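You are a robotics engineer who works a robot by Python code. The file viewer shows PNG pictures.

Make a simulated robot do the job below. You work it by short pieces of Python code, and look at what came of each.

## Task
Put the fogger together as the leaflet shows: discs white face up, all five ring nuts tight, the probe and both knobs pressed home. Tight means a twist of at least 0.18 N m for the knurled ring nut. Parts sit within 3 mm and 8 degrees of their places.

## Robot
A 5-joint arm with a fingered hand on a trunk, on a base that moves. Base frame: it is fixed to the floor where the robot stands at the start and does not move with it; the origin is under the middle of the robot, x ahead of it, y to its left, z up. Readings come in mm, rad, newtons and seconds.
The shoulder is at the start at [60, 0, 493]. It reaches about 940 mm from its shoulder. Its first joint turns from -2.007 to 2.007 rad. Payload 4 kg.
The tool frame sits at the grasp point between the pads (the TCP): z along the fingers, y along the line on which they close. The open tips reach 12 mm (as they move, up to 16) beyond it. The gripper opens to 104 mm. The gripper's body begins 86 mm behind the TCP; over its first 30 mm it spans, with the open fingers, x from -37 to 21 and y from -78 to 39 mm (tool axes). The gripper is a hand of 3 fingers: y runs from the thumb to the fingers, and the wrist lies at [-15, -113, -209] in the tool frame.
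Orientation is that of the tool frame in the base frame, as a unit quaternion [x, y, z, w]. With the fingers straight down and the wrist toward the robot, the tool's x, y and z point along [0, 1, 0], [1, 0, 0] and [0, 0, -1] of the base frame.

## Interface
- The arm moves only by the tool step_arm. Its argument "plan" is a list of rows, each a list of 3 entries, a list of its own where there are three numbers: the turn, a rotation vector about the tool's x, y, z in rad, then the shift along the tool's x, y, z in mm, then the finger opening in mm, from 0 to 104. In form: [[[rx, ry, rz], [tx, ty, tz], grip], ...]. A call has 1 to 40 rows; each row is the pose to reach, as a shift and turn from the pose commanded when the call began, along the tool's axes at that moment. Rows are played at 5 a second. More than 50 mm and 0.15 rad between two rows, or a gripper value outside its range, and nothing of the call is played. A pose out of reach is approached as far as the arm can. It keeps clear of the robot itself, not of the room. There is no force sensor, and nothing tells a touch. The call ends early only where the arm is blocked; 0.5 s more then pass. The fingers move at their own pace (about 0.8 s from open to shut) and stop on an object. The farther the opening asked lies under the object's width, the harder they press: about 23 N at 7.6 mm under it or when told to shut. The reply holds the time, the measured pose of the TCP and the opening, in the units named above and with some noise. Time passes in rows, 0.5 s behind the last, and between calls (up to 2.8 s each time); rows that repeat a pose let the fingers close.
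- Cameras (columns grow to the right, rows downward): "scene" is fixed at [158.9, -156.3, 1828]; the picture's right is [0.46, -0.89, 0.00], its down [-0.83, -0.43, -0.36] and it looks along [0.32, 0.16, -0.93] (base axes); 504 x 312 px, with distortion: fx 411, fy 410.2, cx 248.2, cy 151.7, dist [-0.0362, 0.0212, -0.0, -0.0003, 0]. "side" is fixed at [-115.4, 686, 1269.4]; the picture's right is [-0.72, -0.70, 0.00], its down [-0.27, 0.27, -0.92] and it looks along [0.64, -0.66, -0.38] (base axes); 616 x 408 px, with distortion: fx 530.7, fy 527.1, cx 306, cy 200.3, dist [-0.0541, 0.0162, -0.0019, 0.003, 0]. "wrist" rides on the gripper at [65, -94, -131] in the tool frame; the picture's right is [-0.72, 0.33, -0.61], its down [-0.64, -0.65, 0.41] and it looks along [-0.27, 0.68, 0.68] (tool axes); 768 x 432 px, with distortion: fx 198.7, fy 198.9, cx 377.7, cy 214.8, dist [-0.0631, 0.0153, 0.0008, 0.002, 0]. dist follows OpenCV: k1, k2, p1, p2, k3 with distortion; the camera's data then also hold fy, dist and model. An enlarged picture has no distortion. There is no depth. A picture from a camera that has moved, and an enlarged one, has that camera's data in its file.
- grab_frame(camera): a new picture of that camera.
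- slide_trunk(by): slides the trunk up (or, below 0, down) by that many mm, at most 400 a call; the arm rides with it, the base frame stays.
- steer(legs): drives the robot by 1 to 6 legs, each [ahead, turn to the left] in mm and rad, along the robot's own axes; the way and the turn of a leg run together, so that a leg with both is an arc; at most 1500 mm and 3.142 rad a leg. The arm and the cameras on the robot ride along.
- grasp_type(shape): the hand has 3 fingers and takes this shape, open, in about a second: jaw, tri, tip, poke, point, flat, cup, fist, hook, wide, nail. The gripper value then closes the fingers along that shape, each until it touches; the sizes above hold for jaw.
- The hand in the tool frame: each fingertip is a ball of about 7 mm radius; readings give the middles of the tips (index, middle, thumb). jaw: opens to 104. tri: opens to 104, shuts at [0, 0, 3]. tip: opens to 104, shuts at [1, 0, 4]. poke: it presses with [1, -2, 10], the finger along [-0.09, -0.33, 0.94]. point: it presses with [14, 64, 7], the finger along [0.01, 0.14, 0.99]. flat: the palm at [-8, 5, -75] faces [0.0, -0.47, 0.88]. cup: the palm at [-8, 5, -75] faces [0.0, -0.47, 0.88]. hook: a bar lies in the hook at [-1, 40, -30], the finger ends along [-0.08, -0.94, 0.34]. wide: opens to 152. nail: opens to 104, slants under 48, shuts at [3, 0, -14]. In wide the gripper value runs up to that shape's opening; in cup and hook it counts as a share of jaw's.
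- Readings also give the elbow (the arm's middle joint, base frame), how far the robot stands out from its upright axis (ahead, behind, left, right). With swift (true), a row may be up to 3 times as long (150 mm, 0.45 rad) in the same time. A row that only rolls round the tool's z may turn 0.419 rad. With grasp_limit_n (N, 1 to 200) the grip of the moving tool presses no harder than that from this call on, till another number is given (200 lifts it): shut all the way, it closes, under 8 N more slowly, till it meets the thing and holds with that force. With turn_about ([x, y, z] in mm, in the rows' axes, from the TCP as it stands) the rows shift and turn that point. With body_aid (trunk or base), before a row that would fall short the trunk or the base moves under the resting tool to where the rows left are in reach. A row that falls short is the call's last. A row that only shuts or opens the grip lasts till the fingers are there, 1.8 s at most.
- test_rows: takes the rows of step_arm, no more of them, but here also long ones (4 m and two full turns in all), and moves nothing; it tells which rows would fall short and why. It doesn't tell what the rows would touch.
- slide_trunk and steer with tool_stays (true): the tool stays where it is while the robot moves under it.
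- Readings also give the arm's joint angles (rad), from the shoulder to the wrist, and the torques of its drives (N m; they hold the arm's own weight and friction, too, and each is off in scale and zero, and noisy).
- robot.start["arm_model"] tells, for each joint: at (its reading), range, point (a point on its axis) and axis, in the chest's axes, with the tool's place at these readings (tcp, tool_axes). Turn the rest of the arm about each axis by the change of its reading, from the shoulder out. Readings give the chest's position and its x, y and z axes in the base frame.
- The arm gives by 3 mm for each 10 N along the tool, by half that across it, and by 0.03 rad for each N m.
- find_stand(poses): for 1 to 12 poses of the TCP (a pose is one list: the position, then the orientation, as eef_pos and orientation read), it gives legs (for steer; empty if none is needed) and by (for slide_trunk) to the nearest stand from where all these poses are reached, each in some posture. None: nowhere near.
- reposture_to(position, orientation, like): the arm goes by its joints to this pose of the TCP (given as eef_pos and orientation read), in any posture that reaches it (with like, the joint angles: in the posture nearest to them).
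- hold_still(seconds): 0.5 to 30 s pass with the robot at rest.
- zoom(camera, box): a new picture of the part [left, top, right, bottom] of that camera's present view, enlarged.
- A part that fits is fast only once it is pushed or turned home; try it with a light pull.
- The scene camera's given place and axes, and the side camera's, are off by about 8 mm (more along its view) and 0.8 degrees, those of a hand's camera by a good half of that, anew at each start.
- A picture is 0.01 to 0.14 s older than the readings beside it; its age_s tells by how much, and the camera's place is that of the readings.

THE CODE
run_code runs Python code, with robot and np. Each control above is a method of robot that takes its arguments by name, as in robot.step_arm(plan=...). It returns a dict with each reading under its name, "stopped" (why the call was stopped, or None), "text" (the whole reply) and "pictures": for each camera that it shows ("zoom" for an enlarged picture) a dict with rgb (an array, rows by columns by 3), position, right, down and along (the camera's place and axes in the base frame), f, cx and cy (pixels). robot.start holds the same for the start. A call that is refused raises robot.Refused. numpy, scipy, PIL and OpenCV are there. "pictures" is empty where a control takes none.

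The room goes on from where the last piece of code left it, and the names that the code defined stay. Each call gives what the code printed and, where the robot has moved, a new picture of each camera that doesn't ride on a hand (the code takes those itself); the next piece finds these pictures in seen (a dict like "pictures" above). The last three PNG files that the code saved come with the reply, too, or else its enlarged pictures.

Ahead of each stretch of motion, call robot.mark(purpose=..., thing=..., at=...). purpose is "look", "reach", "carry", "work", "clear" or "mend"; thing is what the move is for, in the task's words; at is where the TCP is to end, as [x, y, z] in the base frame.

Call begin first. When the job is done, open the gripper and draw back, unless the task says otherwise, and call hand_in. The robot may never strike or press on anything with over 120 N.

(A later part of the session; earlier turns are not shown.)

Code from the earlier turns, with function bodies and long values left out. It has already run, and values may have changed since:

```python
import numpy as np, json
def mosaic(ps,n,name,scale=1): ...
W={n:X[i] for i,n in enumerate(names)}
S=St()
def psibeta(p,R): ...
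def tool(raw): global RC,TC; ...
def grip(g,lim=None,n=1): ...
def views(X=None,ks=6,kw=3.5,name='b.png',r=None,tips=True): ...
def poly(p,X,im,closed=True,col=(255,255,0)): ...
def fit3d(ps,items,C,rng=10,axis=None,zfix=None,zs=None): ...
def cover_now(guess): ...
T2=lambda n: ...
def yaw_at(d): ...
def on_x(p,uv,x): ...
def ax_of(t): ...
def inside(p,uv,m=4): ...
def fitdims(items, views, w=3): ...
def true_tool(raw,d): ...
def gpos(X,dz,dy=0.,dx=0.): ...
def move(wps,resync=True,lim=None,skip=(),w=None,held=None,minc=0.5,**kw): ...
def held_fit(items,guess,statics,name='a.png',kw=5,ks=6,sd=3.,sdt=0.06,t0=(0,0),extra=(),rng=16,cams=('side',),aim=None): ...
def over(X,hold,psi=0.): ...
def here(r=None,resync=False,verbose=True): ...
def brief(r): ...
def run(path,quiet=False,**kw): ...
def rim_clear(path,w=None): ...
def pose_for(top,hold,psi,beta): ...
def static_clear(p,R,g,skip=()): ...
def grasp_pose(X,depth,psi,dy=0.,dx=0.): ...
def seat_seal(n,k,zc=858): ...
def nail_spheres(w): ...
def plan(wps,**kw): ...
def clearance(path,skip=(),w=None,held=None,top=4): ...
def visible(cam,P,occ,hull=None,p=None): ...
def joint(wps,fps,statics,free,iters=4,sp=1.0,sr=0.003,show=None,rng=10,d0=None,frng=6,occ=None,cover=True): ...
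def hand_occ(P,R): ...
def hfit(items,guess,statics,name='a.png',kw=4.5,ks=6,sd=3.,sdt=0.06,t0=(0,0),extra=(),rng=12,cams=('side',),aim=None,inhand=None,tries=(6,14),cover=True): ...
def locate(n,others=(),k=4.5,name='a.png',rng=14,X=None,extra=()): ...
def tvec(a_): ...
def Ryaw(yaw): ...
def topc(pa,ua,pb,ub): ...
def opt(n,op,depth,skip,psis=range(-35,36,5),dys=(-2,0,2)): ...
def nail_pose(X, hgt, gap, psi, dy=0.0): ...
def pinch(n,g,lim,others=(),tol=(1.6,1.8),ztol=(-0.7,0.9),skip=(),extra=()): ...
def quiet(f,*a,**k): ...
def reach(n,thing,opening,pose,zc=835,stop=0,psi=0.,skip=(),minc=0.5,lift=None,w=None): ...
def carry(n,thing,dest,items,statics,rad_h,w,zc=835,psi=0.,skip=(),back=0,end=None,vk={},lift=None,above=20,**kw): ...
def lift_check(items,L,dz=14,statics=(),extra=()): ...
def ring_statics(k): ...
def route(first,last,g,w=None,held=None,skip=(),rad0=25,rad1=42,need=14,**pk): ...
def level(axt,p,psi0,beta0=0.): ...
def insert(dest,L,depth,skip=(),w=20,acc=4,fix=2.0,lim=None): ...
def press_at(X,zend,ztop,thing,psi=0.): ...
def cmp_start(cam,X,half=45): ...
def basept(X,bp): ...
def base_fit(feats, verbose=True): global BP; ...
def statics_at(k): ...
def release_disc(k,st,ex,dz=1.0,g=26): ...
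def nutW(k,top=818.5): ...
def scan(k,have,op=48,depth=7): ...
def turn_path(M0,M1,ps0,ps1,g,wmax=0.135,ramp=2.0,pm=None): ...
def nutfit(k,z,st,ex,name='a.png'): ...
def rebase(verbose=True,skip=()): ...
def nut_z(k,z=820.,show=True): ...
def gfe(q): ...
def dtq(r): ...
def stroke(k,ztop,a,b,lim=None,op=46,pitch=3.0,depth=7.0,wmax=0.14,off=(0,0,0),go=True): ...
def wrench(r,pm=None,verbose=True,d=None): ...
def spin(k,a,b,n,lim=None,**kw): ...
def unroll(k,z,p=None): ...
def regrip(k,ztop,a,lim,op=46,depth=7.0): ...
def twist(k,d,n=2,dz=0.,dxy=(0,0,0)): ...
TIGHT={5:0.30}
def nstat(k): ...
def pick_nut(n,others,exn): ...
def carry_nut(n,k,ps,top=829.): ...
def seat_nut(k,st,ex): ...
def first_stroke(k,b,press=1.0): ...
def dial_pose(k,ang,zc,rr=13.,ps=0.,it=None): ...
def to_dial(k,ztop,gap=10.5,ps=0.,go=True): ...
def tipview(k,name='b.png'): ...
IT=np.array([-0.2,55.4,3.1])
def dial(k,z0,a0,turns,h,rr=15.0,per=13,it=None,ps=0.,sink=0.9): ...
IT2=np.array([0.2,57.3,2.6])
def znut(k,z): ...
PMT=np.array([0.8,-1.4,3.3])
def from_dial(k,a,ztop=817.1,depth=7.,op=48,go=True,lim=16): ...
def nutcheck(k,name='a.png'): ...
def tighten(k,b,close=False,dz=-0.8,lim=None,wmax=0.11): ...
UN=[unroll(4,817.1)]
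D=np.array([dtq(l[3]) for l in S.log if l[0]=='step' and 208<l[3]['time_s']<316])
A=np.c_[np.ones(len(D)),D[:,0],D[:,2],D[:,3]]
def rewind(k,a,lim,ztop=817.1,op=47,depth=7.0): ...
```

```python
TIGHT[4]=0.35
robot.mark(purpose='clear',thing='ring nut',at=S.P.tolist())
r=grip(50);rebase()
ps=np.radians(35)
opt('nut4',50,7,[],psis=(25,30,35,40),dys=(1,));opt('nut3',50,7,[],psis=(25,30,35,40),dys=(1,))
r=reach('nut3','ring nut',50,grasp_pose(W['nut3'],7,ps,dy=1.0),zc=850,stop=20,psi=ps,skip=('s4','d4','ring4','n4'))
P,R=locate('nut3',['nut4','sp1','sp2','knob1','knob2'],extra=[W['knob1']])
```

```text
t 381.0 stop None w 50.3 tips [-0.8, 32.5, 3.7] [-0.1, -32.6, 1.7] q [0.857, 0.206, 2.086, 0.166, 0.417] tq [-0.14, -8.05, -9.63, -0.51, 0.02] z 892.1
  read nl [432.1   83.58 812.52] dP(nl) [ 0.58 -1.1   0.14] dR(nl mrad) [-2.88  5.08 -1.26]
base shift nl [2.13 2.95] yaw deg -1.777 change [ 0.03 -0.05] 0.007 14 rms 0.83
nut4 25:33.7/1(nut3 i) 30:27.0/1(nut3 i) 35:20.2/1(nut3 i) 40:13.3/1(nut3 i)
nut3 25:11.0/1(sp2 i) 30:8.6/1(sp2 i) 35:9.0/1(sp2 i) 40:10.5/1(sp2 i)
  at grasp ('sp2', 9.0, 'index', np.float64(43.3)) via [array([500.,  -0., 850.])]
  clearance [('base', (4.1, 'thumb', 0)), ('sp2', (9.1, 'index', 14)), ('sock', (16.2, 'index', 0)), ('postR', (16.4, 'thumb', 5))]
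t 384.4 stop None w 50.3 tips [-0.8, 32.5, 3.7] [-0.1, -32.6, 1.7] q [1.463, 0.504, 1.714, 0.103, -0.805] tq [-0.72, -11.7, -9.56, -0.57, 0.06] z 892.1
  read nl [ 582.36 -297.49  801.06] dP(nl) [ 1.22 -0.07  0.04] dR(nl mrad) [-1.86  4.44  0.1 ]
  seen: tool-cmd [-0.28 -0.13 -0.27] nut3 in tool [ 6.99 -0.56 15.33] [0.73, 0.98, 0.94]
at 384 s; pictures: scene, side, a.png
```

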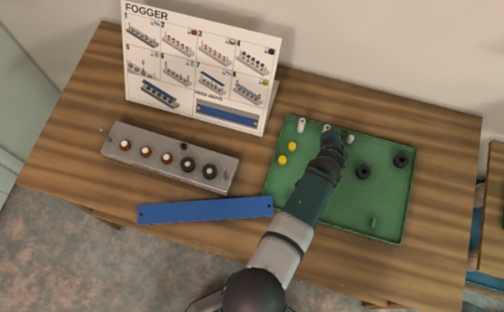

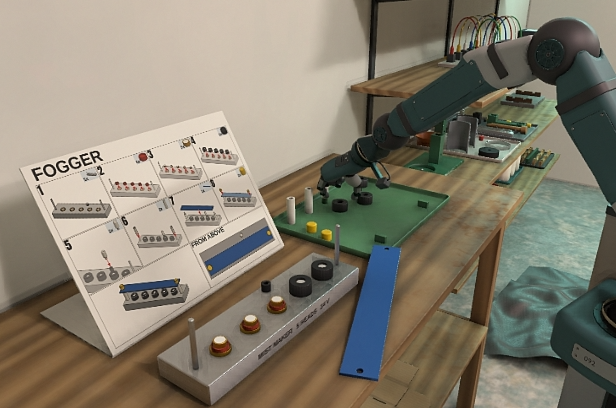

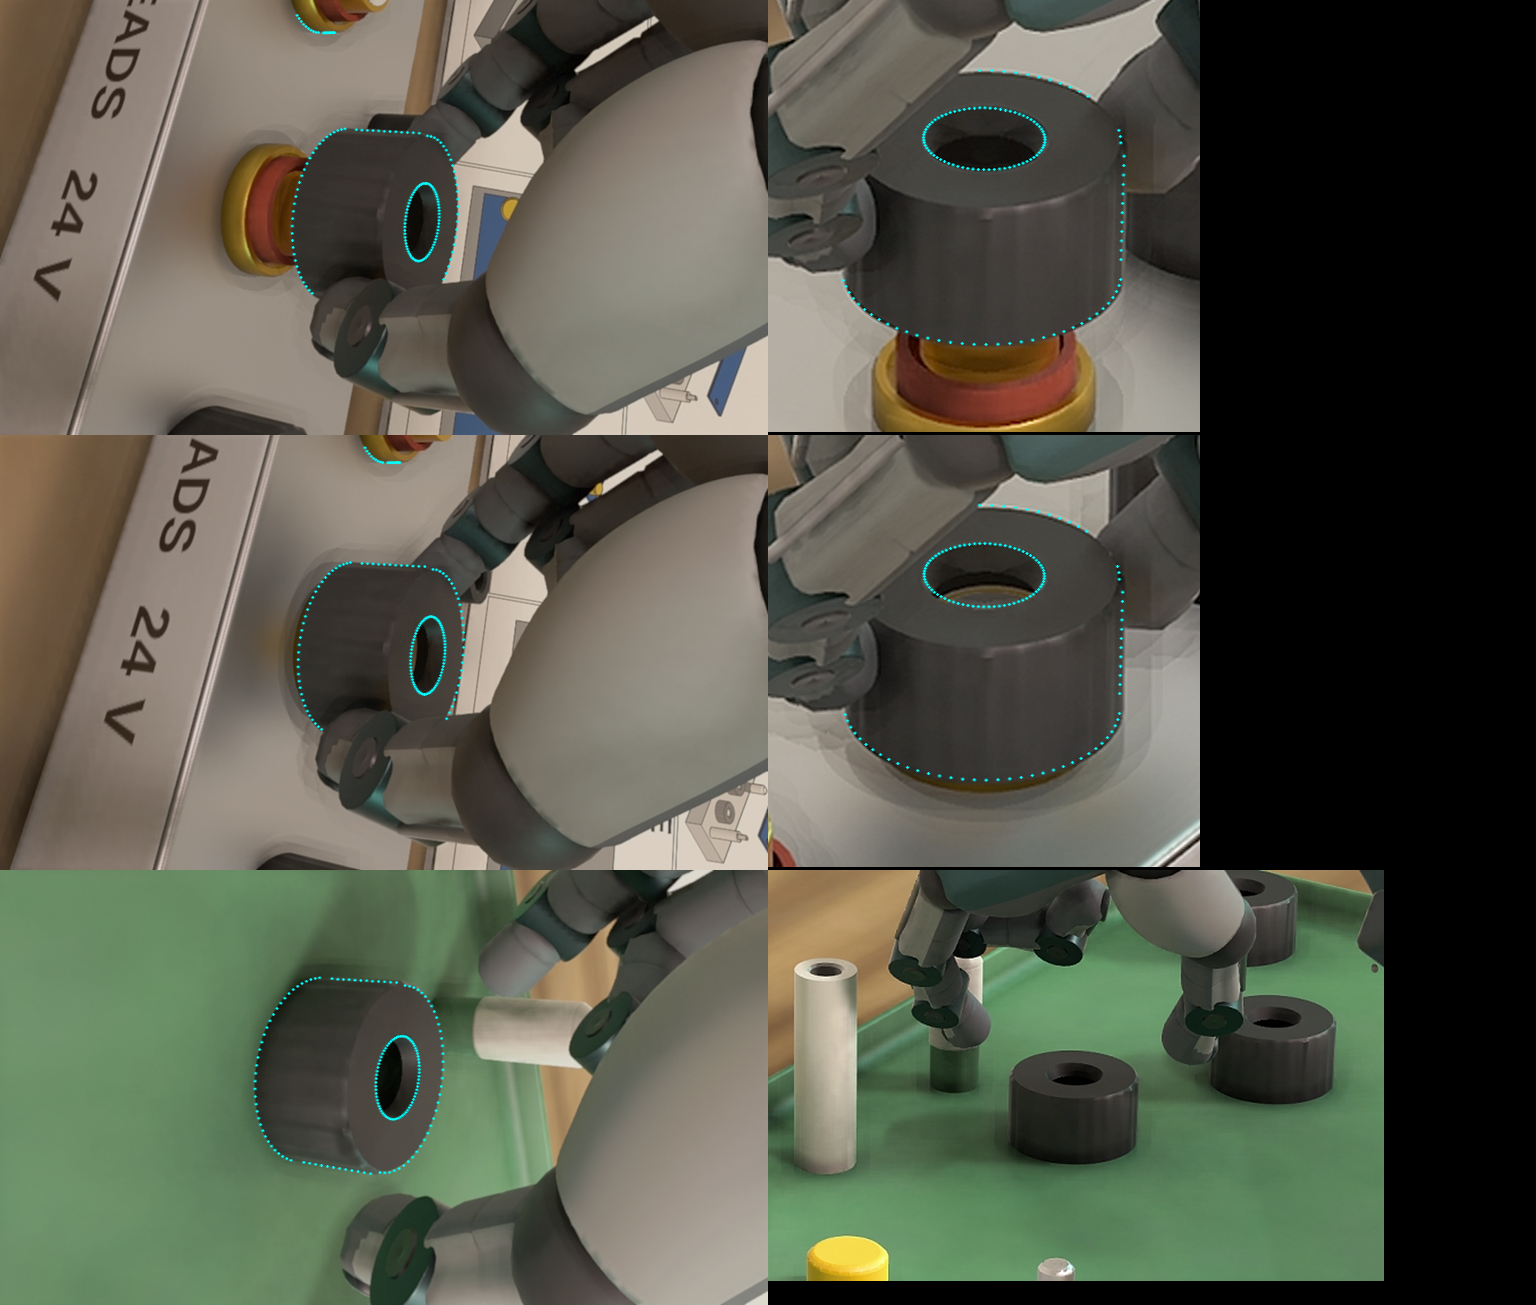

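```python
pick_nut('nut3',['nut4','knob1','knob2'],['knob1'])
C,ax=carry_nut('nut3',3,ps,top=838)
```

```text
seen: tool-cmd [-0.38 -0.16 -0.25] nut3 in tool [ 7.   -0.51 15.34] [0.72, 0.85]
  clearance [('sp2', (9.0, 'index', 3)), ('probe', (19.4, 'index', 3)), ('nut4', (33.0, 'thumb', 3)), ('sp1', (58.7, 'index', 3))]
t 385.5 stop None w 50.3 tips [-0.8, 32.5, 3.7] [-0.1, -32.6, 1.7] q [1.461, 0.536, 1.726, 0.059, -0.805] tq [-0.27, -11.31, -9.75, -0.58, 0.04] z 892.1
  read nl [ 582.44 -298.42  782.55] dP(nl) [ 1.31 -1.01  1.52] dR(nl mrad) [-2.27  4.88  2.39]
  seen: tool-cmd [ 0.22 -0.    0.41] nut3 in tool [-3.1  -1.21 -1.15] [0.71, 0.72]
t 386.6 stop None w 32.8 tips [-0.5, 23.1, 4.8] [0.3, -24.5, 3.2] q [1.461, 0.538, 1.724, 0.059, -0.805] tq [-0.27, -11.39, -9.68, -0.57, 0.03] z 892.1
  read nl [ 582.45 -298.37  782.39] dP(nl) [ 1.1  -0.95  0.95] dR(nl mrad) [-2.18  5.11  2.48]
  part nl [ 580.81 -298.79  785.  ] tilt [0.22 0.05] in tool [-2.75 -2.18 -2.55] tool-cmd [ 1.1   0.36 -0.07] {(0, 3): 0.88, (1, 1): 0.81, (2, 3): 0.92}
  clearance [('d3', (9.4, 'held', 17)), ('sp2', (9.8, 'index', 0)), ('postR', (13.7, 'thumb', 11)), ('n4', (18.7, 'thumb', 17))]
t 390.6 stop None w 31.3 tips [0.0, 21.6, 4.0] [-0.9, -24.3, 3.0] q [0.668, 0.218, 2.035, 0.066, -0.801] tq [-0.56, -8.41, -10.01, -0.5, 0.06] z 892.1
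  read nl [432.55 149.32 834.57] dP(nl) [ 0.43 -1.25  0.19] dR(nl mrad) [-2.46  4.25 -4.45]
  part nl [433.09 147.78 838.2 ] tilt [-0.1   0.83] in tool [-4.16 -1.67 -1.81] tool-cmd [-0.78 -0.24  0.1 ] {(0, 0): 1.0, (0, 3): 0.78, (1, 0): 0.83, (1, 1): 0.42, (2, 2): 0.6, (3, 3): 0.79, (4, 3): 0.49}
bottom off [ 0.94 -0.69 14.94]
at 391 s; pictures: scene, side, a.png
```

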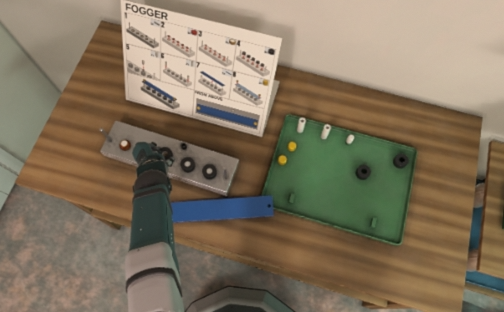

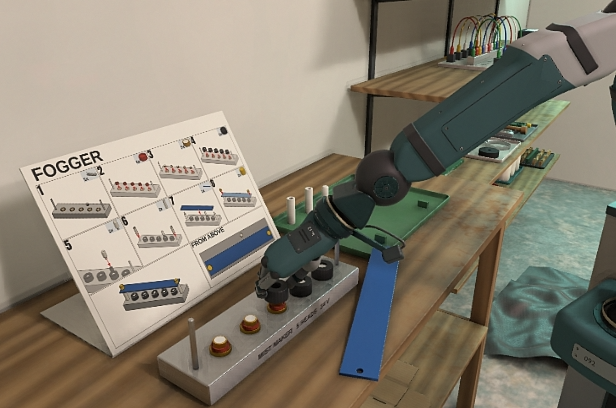

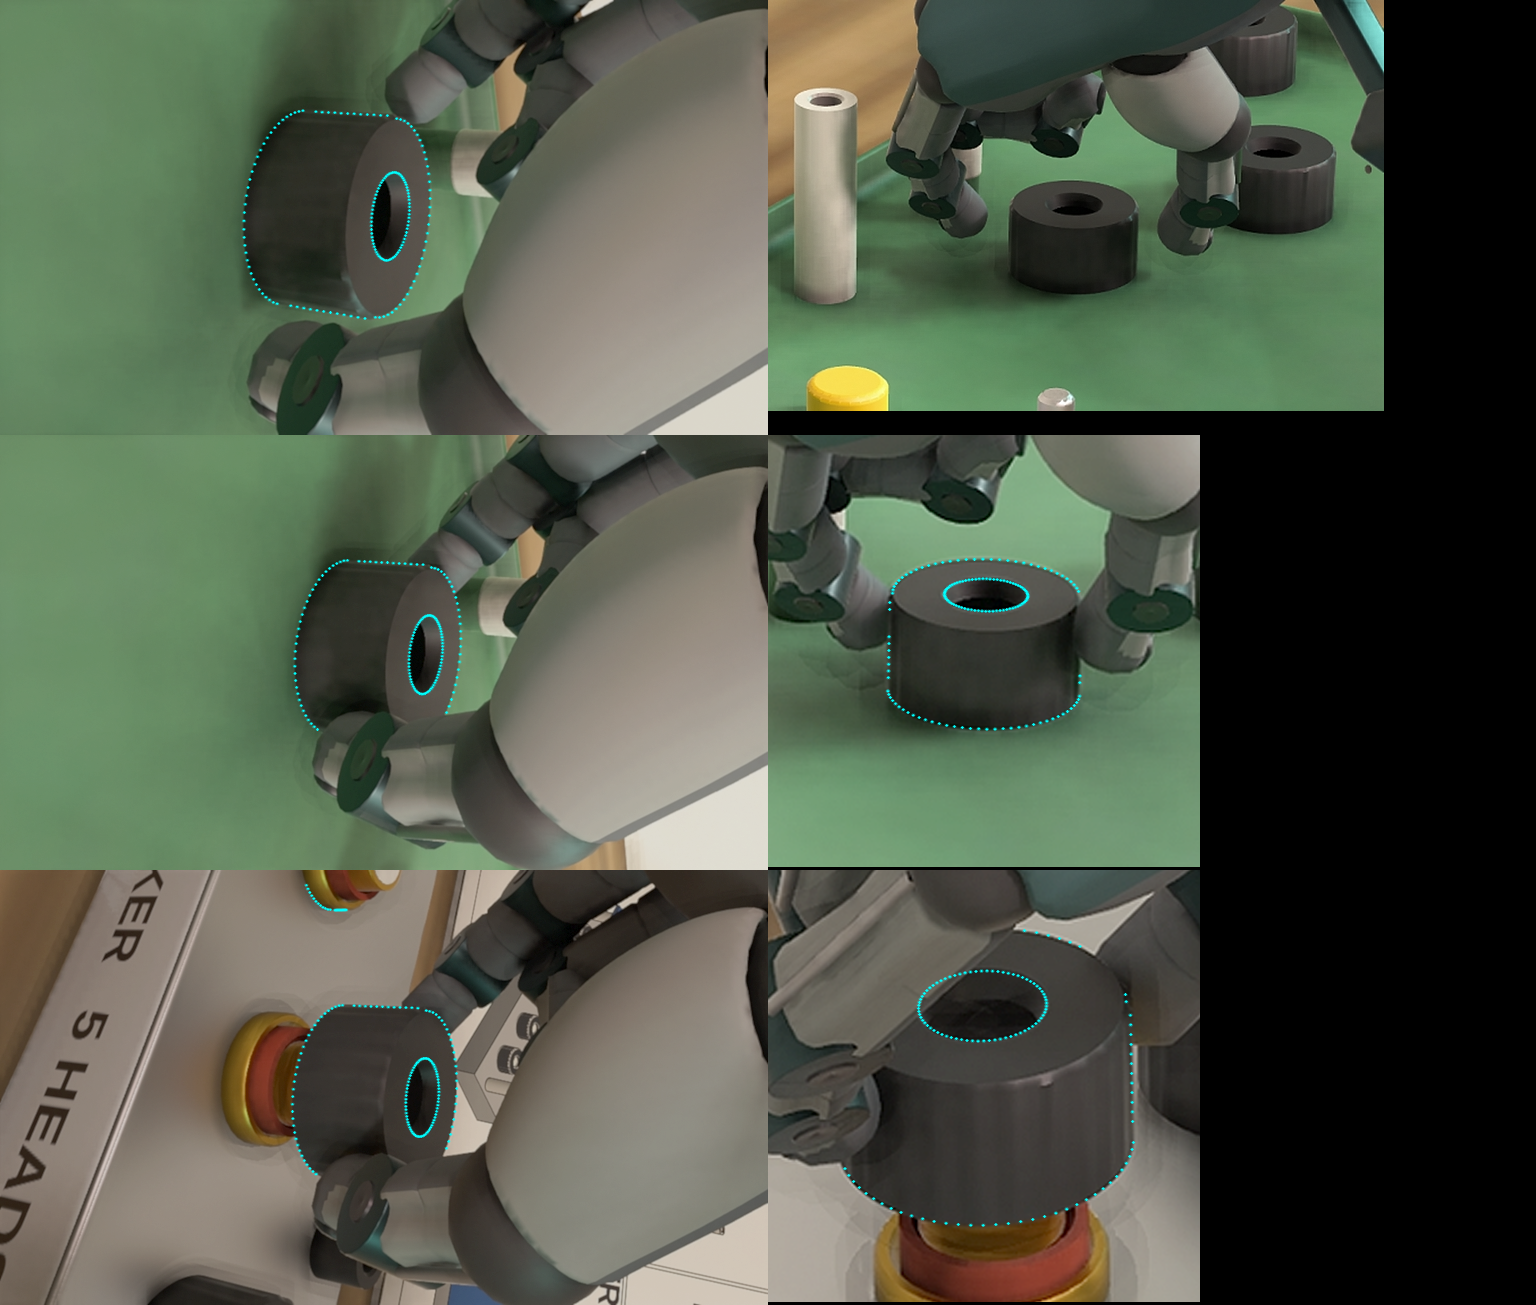

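```python
st,ex=nstat(3)
C,ax=seat_nut(3,st,ex)
assert C[2]<821.9 and np.linalg.norm((C-W['ring3'])[:2])<1.2
r=first_stroke(3,-20,1.5);rebase();z=znut(3,820.8);mosaic([S.zim],1,'b.png')
```

```text
clearance [('base', (7.5, 'thumb', 5)), ('d2', (10.0, 'index', 5)), ('s2', (11.8, 'index', 5))]
t 391.9 stop None w 31.4 tips [-0.7, 22.6, 4.0] [-0.2, -25.0, 2.7] q [0.667, 0.246, 2.056, 0.017, -0.799] tq [-0.44, -7.53, -7.94, -0.32, 0.05] z 892.1
  force on part nl [-0.   0.3 -2. ] twist cw -0.050 +- 0.063 tilt [-0.    0.04]
  part nl [431.95 148.23 821.29] tilt [-1.43  0.74] in tool [-3.94 -1.69 -1.69] tool-cmd [-0.06 -0.26  1.21] {(0, 0): 1.0, (0, 3): 0.6, (1, 0): 1.0, (1, 1): 0.42, (2, 2): 0.6, (3, 3): 0.65, (4, 3): 0.74}
bottom off [ 0.27 -0.21 -1.97]
  nut 3 z/side/q hole,bottom,all [(np.float64(821.02), np.float64(0.27), 0.56), (np.float64(820.72), np.float64(-0.05), 0.67), (np.float64(820.88), np.float64(0.07), 0.54)]
  pinch point [-0.5  -1.69  4.16]
   [ 0.03 -0.27 -0.51]
  clearance [('base', (7.0, 'thumb', 5)), ('d2', (10.1, 'index', 0)), ('s2', (11.8, 'index', 0))]
t 394.6 stop None w 31.6 tips [1.8, 21.6, 3.7] [-1.4, -26.1, 3.1] q [0.754, 0.272, 1.984, 0.19, 0.445] tq [0.41, -8.41, -8.77, -0.48, 0.03] z 892.1
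  force on part nl [ 0.8 -0.8 -1.1] twist cw 0.074 +- 0.046 tilt [0.   0.03]
base shift nl [2.06 2.96] yaw deg -1.821 change [-0.08  0.01] -0.044 11 rms 0.73
  nut 3 z/side/q hole,bottom,all [(np.float64(821.14), np.float64(0.05), 0.58), (np.float64(820.45), np.float64(-0.12), 0.62), (np.float64(820.8), np.float64(-0.23), 0.65)]
  top 820.83
at 395 s; pictures: scene, side, a.png, b.png
```

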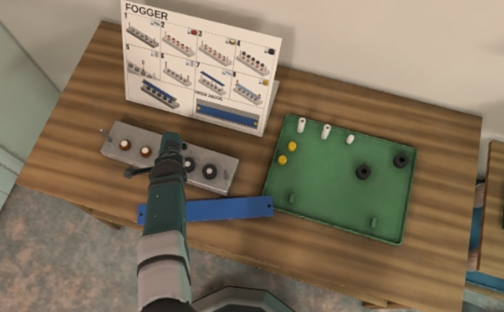

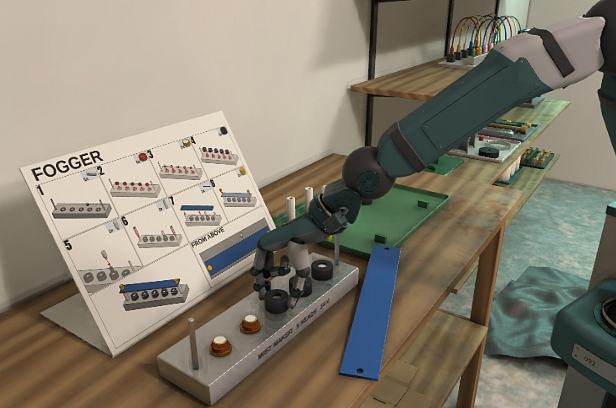

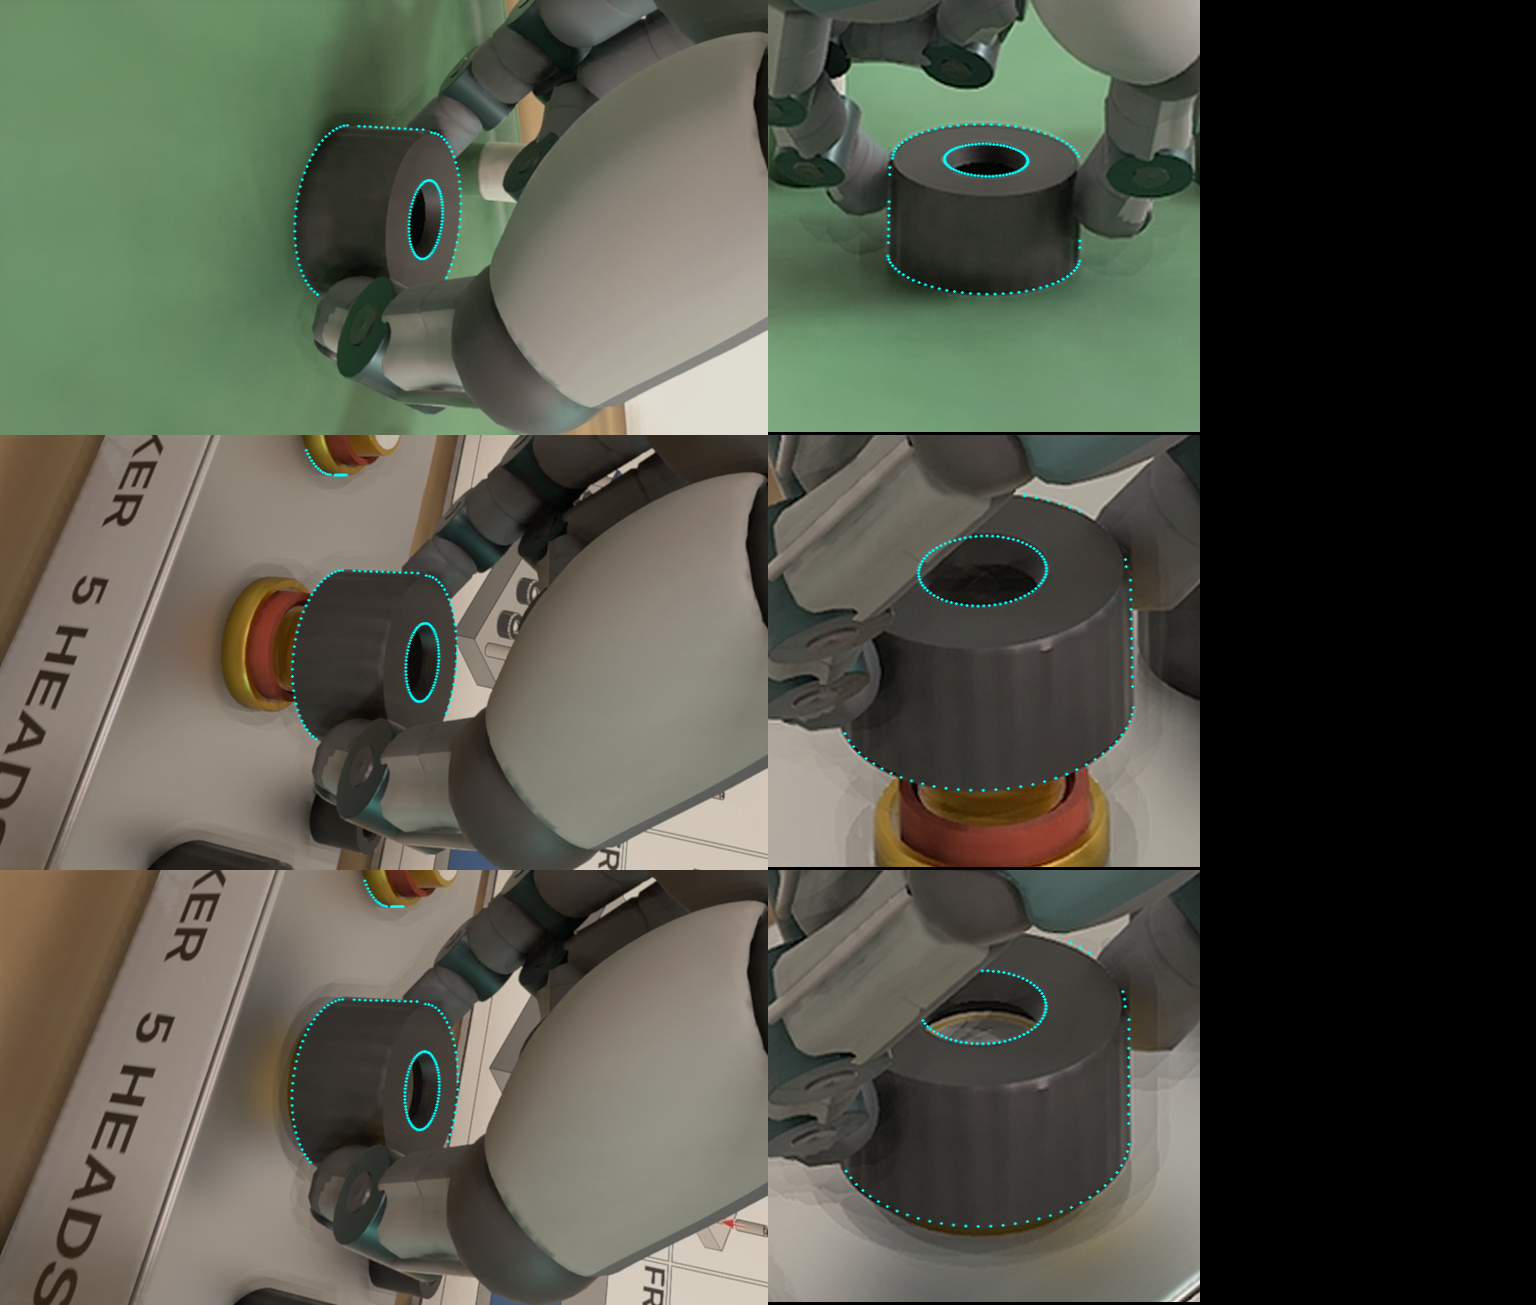

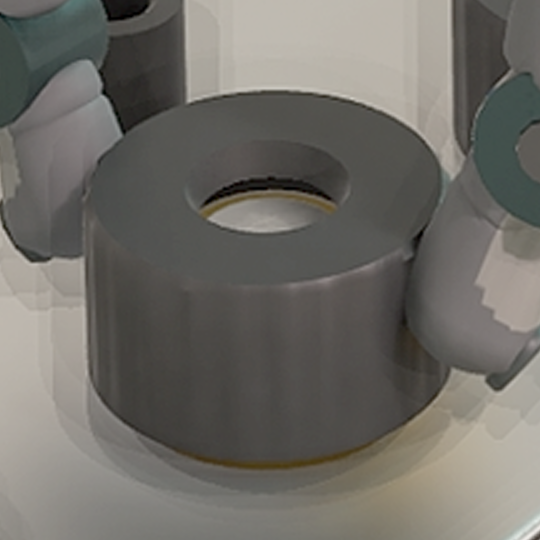

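```python
def dial(k,z0,a0,turns,h,rr=14.5,per=13,it=None,ps=0.,sink=0.8,land=False):
    n=int(np.ceil(turns*per))+1;w=np.ones(n);w[0]=w[-1]=0.5;an=a0+np.cumsum(w)/w.sum()*turns*2*np.pi
    path=[dial_pose(k,a,z0+h-sink*(a-a0)/2/np.pi,rr,ps,it)+(100,) for a in an]
    if land: path=[dial_pose(k,a0,z0+5.5,rr-1,ps,IT)+(100,)]+path
    c=clearance(path,('floor','ring%d'%k,'s%d'%k,'d%d'%k,'n%d'%k),top=2);assert c[0][1][0]>3
    robot.mark(purpose='work',thing='ring nut',at=path[-1][0].tolist())
    r=run(path);S.ang=an[-1];wrench(r,IT);return r
r=to_dial(3,z)
r=dial(3,z,0,2.9,2.0,it=IT2,land=True);rebase();z1=znut(3,z-2.2);print(z-z1);z=z1;t=tipview(3)
```

```text
clearance [('base', (7.1, 'thumb', 0)), ('sock', (22.1, 'index', 0)), ('n4', (27.4, 'middle', 0)), ('cover7', (31.1, 'thumb', 9))]
  to the nut [[9.2, 11.4, 6.2, 5.2, 5.7, 5.6, 1.8, -2.6], [26.1, 29.8, 22.5, 14.7, 10.9, 10.3, 7.0, 2.6]]
t 397.6 stop None w 92.9 tips [-0.1, 57.6, 3.2] [0.1, -57.0, 1.1] q [0.726, 0.127, 2.255, -0.143, 0.002] tq [-0.28, -7.0, -9.14, -0.61, 0.05] z 892.1
  read nl [396.24 127.48 819.65] dP(nl) [ 0.55 -1.17 -0.34] dR(nl mrad) [-0.9   4.7  -3.73]
  clearance [('cover6', (12.2, 'thumb', 32)), ('cover7', (13.1, 'thumb', 36))]
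t 406.3 stop None w 93.6 tips [2.0, 48.1, 5.7] [0.1, -57.0, 1.1] q [0.71, 0.129, 2.288, -0.204, -0.002] tq [-0.6, -2.0, -3.1, 0.92, -0.09] z 892.7
  force on part nl [-0.2  0.5 -8.4] twist cw -0.045 +- 0.040 tilt [-0.    0.14]
base shift nl [2.11 2.96] yaw deg -1.8 change [ 0.05 -0.01] 0.021 14 rms 1.54
  nut 3 z/side/q hole,bottom,all [(np.float64(816.49), np.float64(-3.24), 0.33), (np.float64(818.49), np.float64(-0.05), 1.0), (np.float64(818.58), np.float64(-0.1), 0.71)]
  top 818.74
2.090000000000032
  tool-cmd [-1.07  0.7   5.62] index from nut top [-3.62 11.87  2.95] {(0, 0): 0.58, (0, 1): 0.37, (1, 0): 0.12, (1, 1): 1.0, (1, 2): 0.54}
at 419 s; pictures: scene, side, b.png
```

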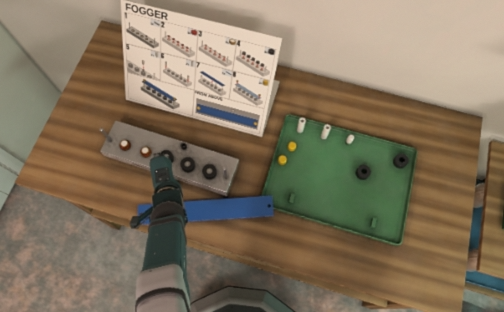

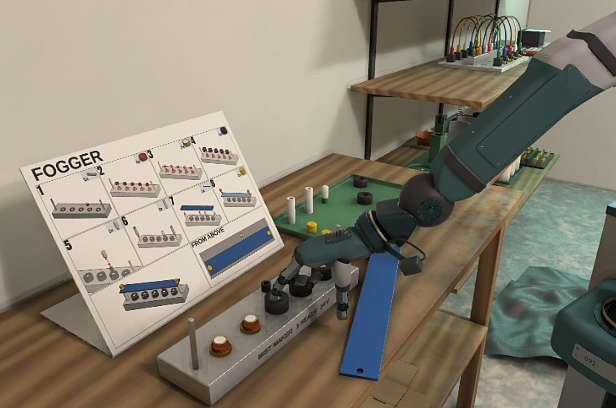

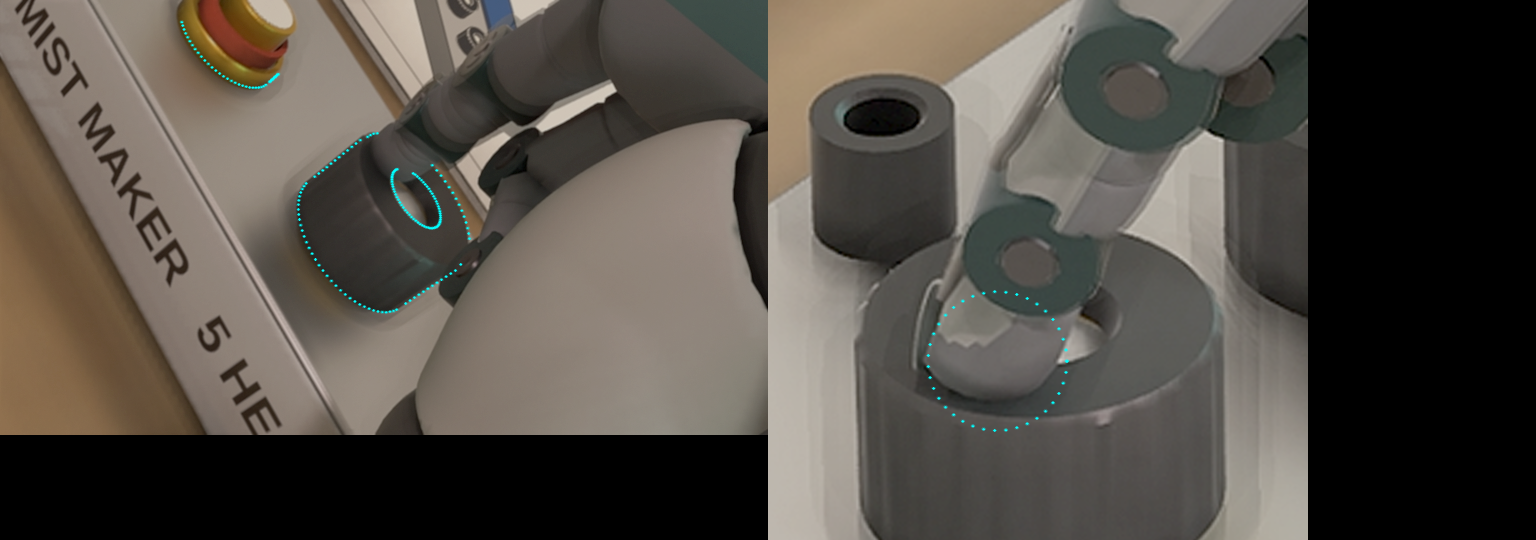

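```python
def dial(k,z0,a0,turns,h,rr=14.5,per=13,it=None,ps=0.,sink=0.8,land=False,mod=1.0):
    n=int(np.ceil(turns*per))+1;w=np.ones(n);w[0]=w[-1]=0.5;an=a0+np.cumsum(w)/w.sum()*turns*2*np.pi
    path=[dial_pose(k,a,z0+h-sink*(a-a0)/2/np.pi-mod*np.sin(a-0.3),rr,ps,it)+(100,) for a in an]
    if land: path=[dial_pose(k,a0,z0+5.5,rr-1,ps,IT)+(100,)]+path
    c=clearance(path,('floor','ring%d'%k,'s%d'%k,'d%d'%k,'n%d'%k),top=2);assert c[0][1][0]>3
    robot.mark(purpose='work',thing='ring nut',at=path[-1][0].tolist())
    r=run(path);S.ang=an[-1];wrench(r,IT);return r
r=dial(3,z,S.ang,2.3,2.0,it=IT2,sink=0.7);z1=znut(3,817.2);print(z-z1);z=z1;t=tipview(3);rebase()
```

```text
clearance [('cover6', (10.3, 'thumb', 19)), ('cover7', (11.4, 'thumb', 19))]
t 425.8 stop None w 92.5 tips [2.9, 51.9, 4.4] [0.1, -57.0, 1.1] q [0.744, 0.124, 2.307, -0.216, -0.003] tq [3.84, -3.92, -2.29, 1.04, -0.06] z 893.5
  force on part nl [-2.6 -9.9 -3.9] twist cw -0.073 +- 0.040 tilt [-0.    0.15]
  nut 3 z/side/q hole,bottom,all [(np.float64(817.25), np.float64(-0.11), 0.56), (np.float64(817.03), np.float64(-0.07), 1.0), (np.float64(817.18), np.float64(-0.12), 0.72)]
  top 817.3
1.4300000000000637
  tool-cmd [-2.14  3.17  1.23] index from nut top [ 2.54 -5.41  0.01] {(0, 0): 0.18, (0, 1): 0.62, (0, 3): 0.28, (1, 0): 0.21, (1, 1): 0.4, (1, 2): 0.06, (2, 3): 0.4}
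base shift nl [2.1  2.93] yaw deg -1.802 change [-0.01 -0.03] -0.002 15 rms 0.64
at 439 s; pictures: scene, side, b.png
```

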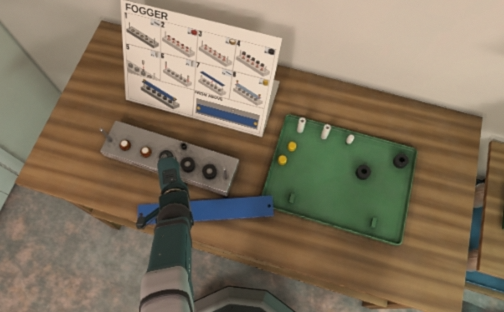

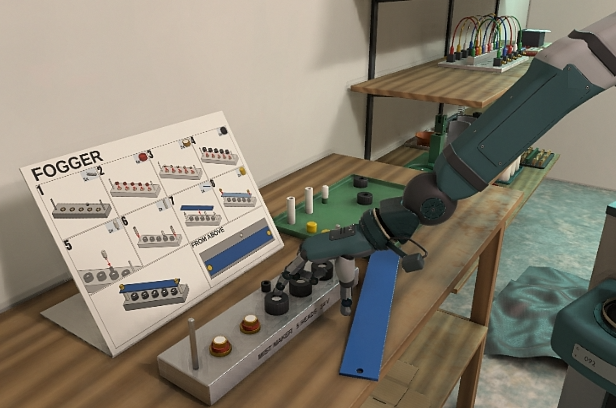

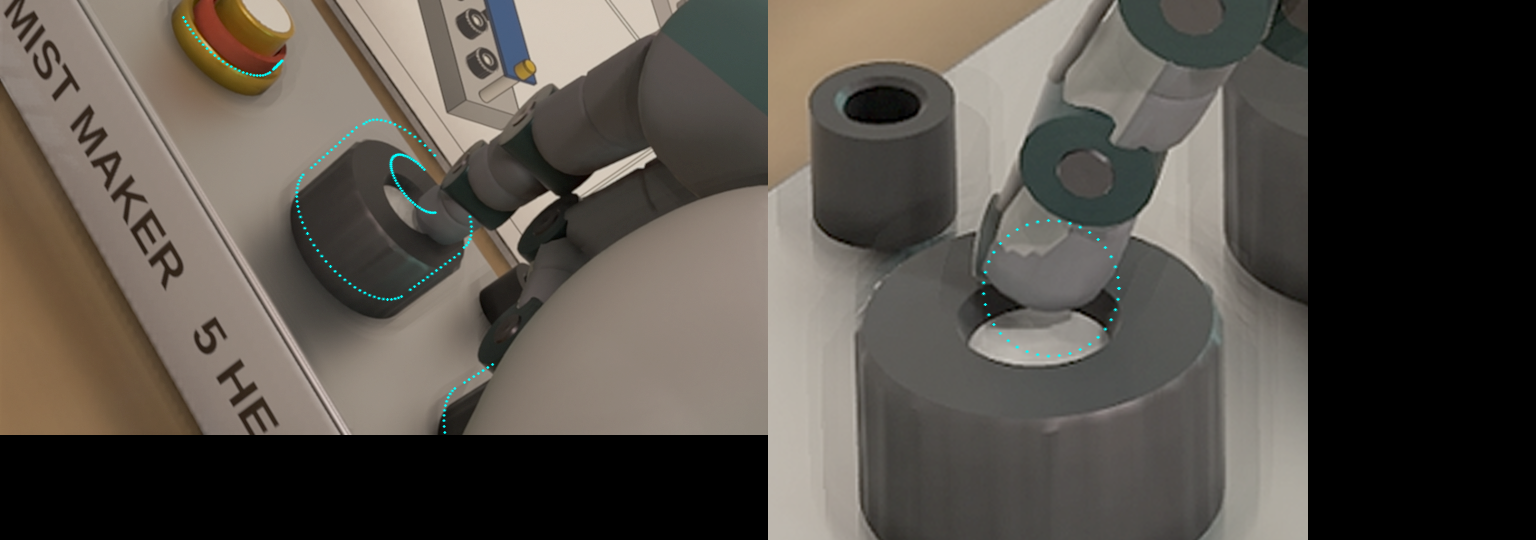

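```python
r=from_dial(3,34,lim=16);c=nutcheck(3);znut(3,817.2)
UN=[unroll(3,817.1)]
```

```text
narrows at 4 of 13 [-3.6, -0.7, 1.5, 2.6, 3.3, 4.2, 5.2, 6.2, 8.4, 10.0, 4.5, 2.6, 2.6]
  clearance [('base', (4.2, 'thumb', 12)), ('d2', (6.5, 'index', 12)), ('s2', (7.6, 'index', 12)), ('n4', (8.3, 'thumb', 12))]
t 441.9 stop None w 47.6 tips [-0.3, 31.3, 4.1] [0.0, -31.8, 3.0] q [0.67, 0.257, 2.053, 0.021, -0.777] tq [-0.64, -8.93, -9.17, -0.54, 0.05] z 893.5
  read nl [431.69 150.03 813.86] dP(nl) [-0.12  0.19  0.51] dR(nl mrad) [-0.05 -0.25 -0.03]
  tool-cmd [-0.49  0.32 -0.41] nut axis in tool [-0.03 -1.51  3.06] {(0, 0): 0.74, (1, 1): 0.95, (1, 2): 0.39, (2, 3): 0.64}
  nut 3 z/side/q hole,bottom,all [(np.float64(817.33), np.float64(0.12), 0.75), (np.float64(817.05), np.float64(-0.09), 1.0), (np.float64(817.18), np.float64(-0.01), 0.68)]
  top 817.25
at 442 s; pictures: scene, side, a.png
```

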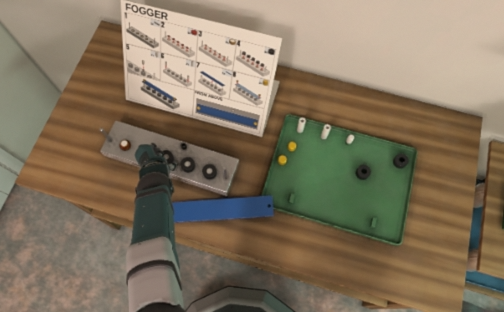

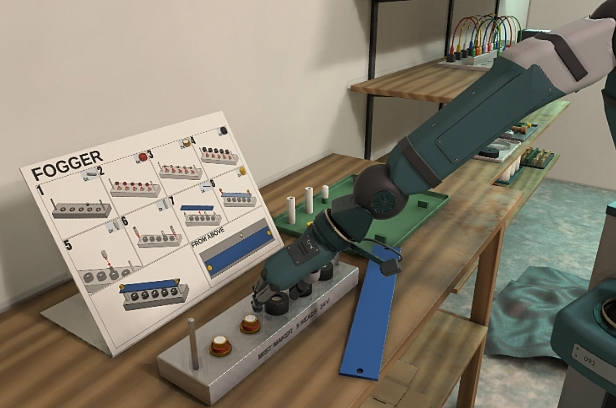

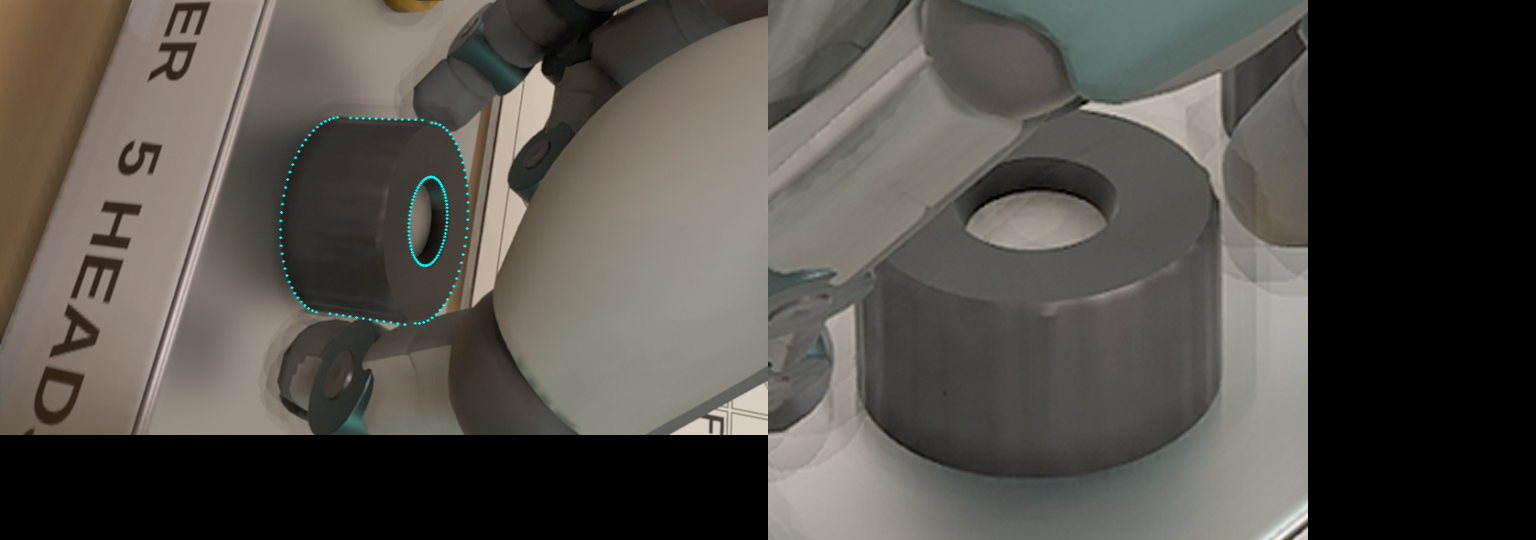

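```python
tighten(3,-28,close=True,dz=-0.5,wmax=0.125);znut(3,817.1)
```

```text
clearance [('base', (2.9, 'thumb', 13)), ('d2', (10.6, 'index', 0)), ('s2', (10.9, 'index', 0))]
t 445.6 stop None w 31.4 tips [0.4, 22.5, 4.3] [-3.6, -24.1, 3.2] q [0.759, 0.26, 2.051, 0.084, 0.621] tq [0.52, -8.33, -7.42, -0.15, 0.09] z 893.5
  force on part nl [-1.4 -1.9 -0.5] twist cw 0.244 +- 0.056 tilt [0.   0.05]
  psi -28.0 dtq [0.77 0.23 1.95 0.37 0.07] by regression 0.074
base shift nl [2.07 2.98] yaw deg -1.793 change [-0.03  0.05] 0.009 12 rms 0.75
  nut 3 z/side/q hole,bottom,all [(np.float64(817.22), np.float64(0.2), 0.69), (np.float64(817.07), np.float64(-0.11), 0.96), (np.float64(817.11), np.float64(-0.16), 0.73)]
  top 817.2
at 446 s; pictures: scene, side, b.png
```

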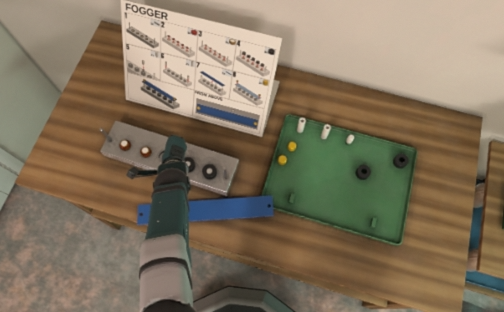

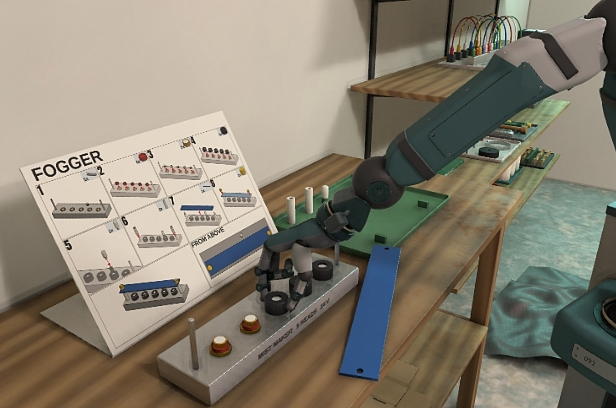

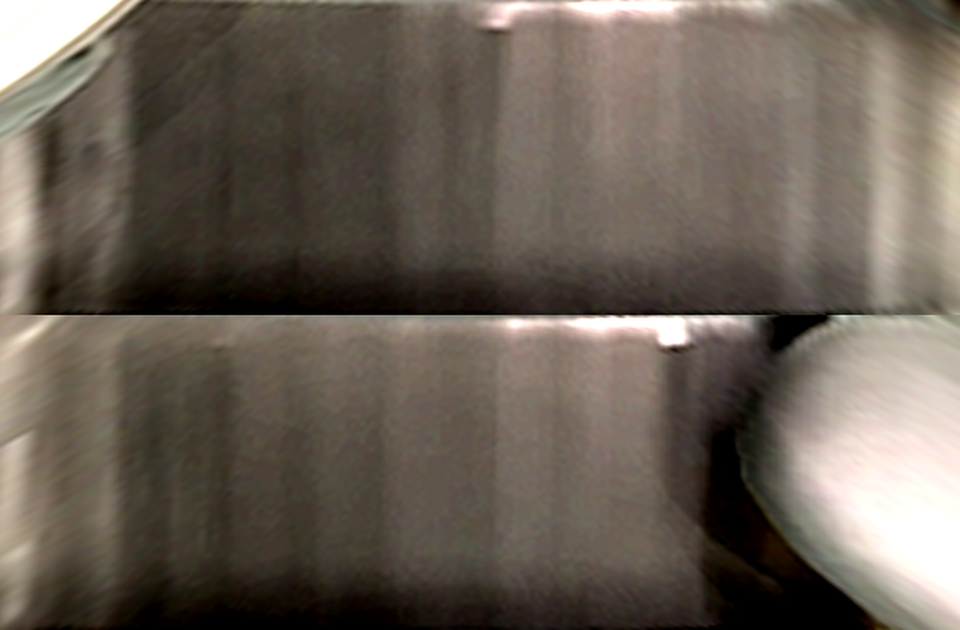

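```python
def rewind(k,a,lim,ztop=817.1,op=47,depth=7.0,close=True):
    a=np.radians(a);ps0=psibeta(S.P,S.R)[0];M=np.r_[W['ring%d'%k][:2],ztop-depth];Mn=S.P+S.R@PMT
    back=turn_path(Mn,M,ps0,a,op,wmax=0.145,ramp=1.5,pm=PMT);path=[(S.P.copy(),S.R.copy(),op)]+back+([(back[-1][0],back[-1][1],0)] if close else [])
    c=clearance(path,('floor','ring%d'%k,'s%d'%k,'d%d'%k,'n%d'%k,'base'),top=3);assert c[0][1][0]>2
    robot.mark(purpose='work',thing='ring nut',at=path[-1][0].tolist())
    r=run(path,grasp_limit_n=lim);S.psi=a;wrench(r,PMT);return r
r=rewind(3,22,17);UN.append(unroll(3,817.1));assert abs(r['fingertips'][0][0])<4
tighten(3,-16,dz=-0.5,lim=21);znut(3,817.1)
```

```text
clearance [('sock', (12.8, 'index', 0)), ('n4', (13.8, 'thumb', 10)), ('d2', (14.9, 'index', 10))]
t 449.9 stop None w 33.7 tips [0.4, 22.5, 4.3] [-0.1, -24.8, 3.5] q [0.691, 0.29, 1.946, 0.204, -0.487] tq [-0.36, -9.5, -9.54, -0.48, 0.03] z 893.5
  force on part nl [-0.5 -0.1  0.7] twist cw -0.018 +- 0.043 tilt [-0.    0.01]
  clearance [('base', (3.0, 'thumb', 9)), ('s2', (17.0, 'index', 0)), ('n4', (17.0, 'thumb', 0))]
t 452.4 stop None w 30.5 tips [2.0, 21.5, 4.0] [-4.7, -23.8, 1.8] q [0.744, 0.288, 1.962, 0.218, 0.346] tq [-0.94, -8.22, -7.73, 0.01, 0.22] z 893.5
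  force on part nl [-2.4  0.6 -1.4] twist cw 0.278 +- 0.042 tilt [0.   0.03]
  psi -16.0 dtq [-0.69  0.79  1.86  0.5   0.2 ] by regression 0.151
base shift nl [2.13 2.94] yaw deg -1.787 change [ 0.06 -0.03] 0.007 14 rms 0.71
  nut 3 z/side/q hole,bottom,all [(np.float64(817.22), np.float64(0.16), 0.69), (np.float64(817.04), np.float64(-0.08), 1.0), (np.float64(817.08), np.float64(-0.11), 0.72)]
  top 817.18
at 452 s; pictures: scene, side, b.png
```

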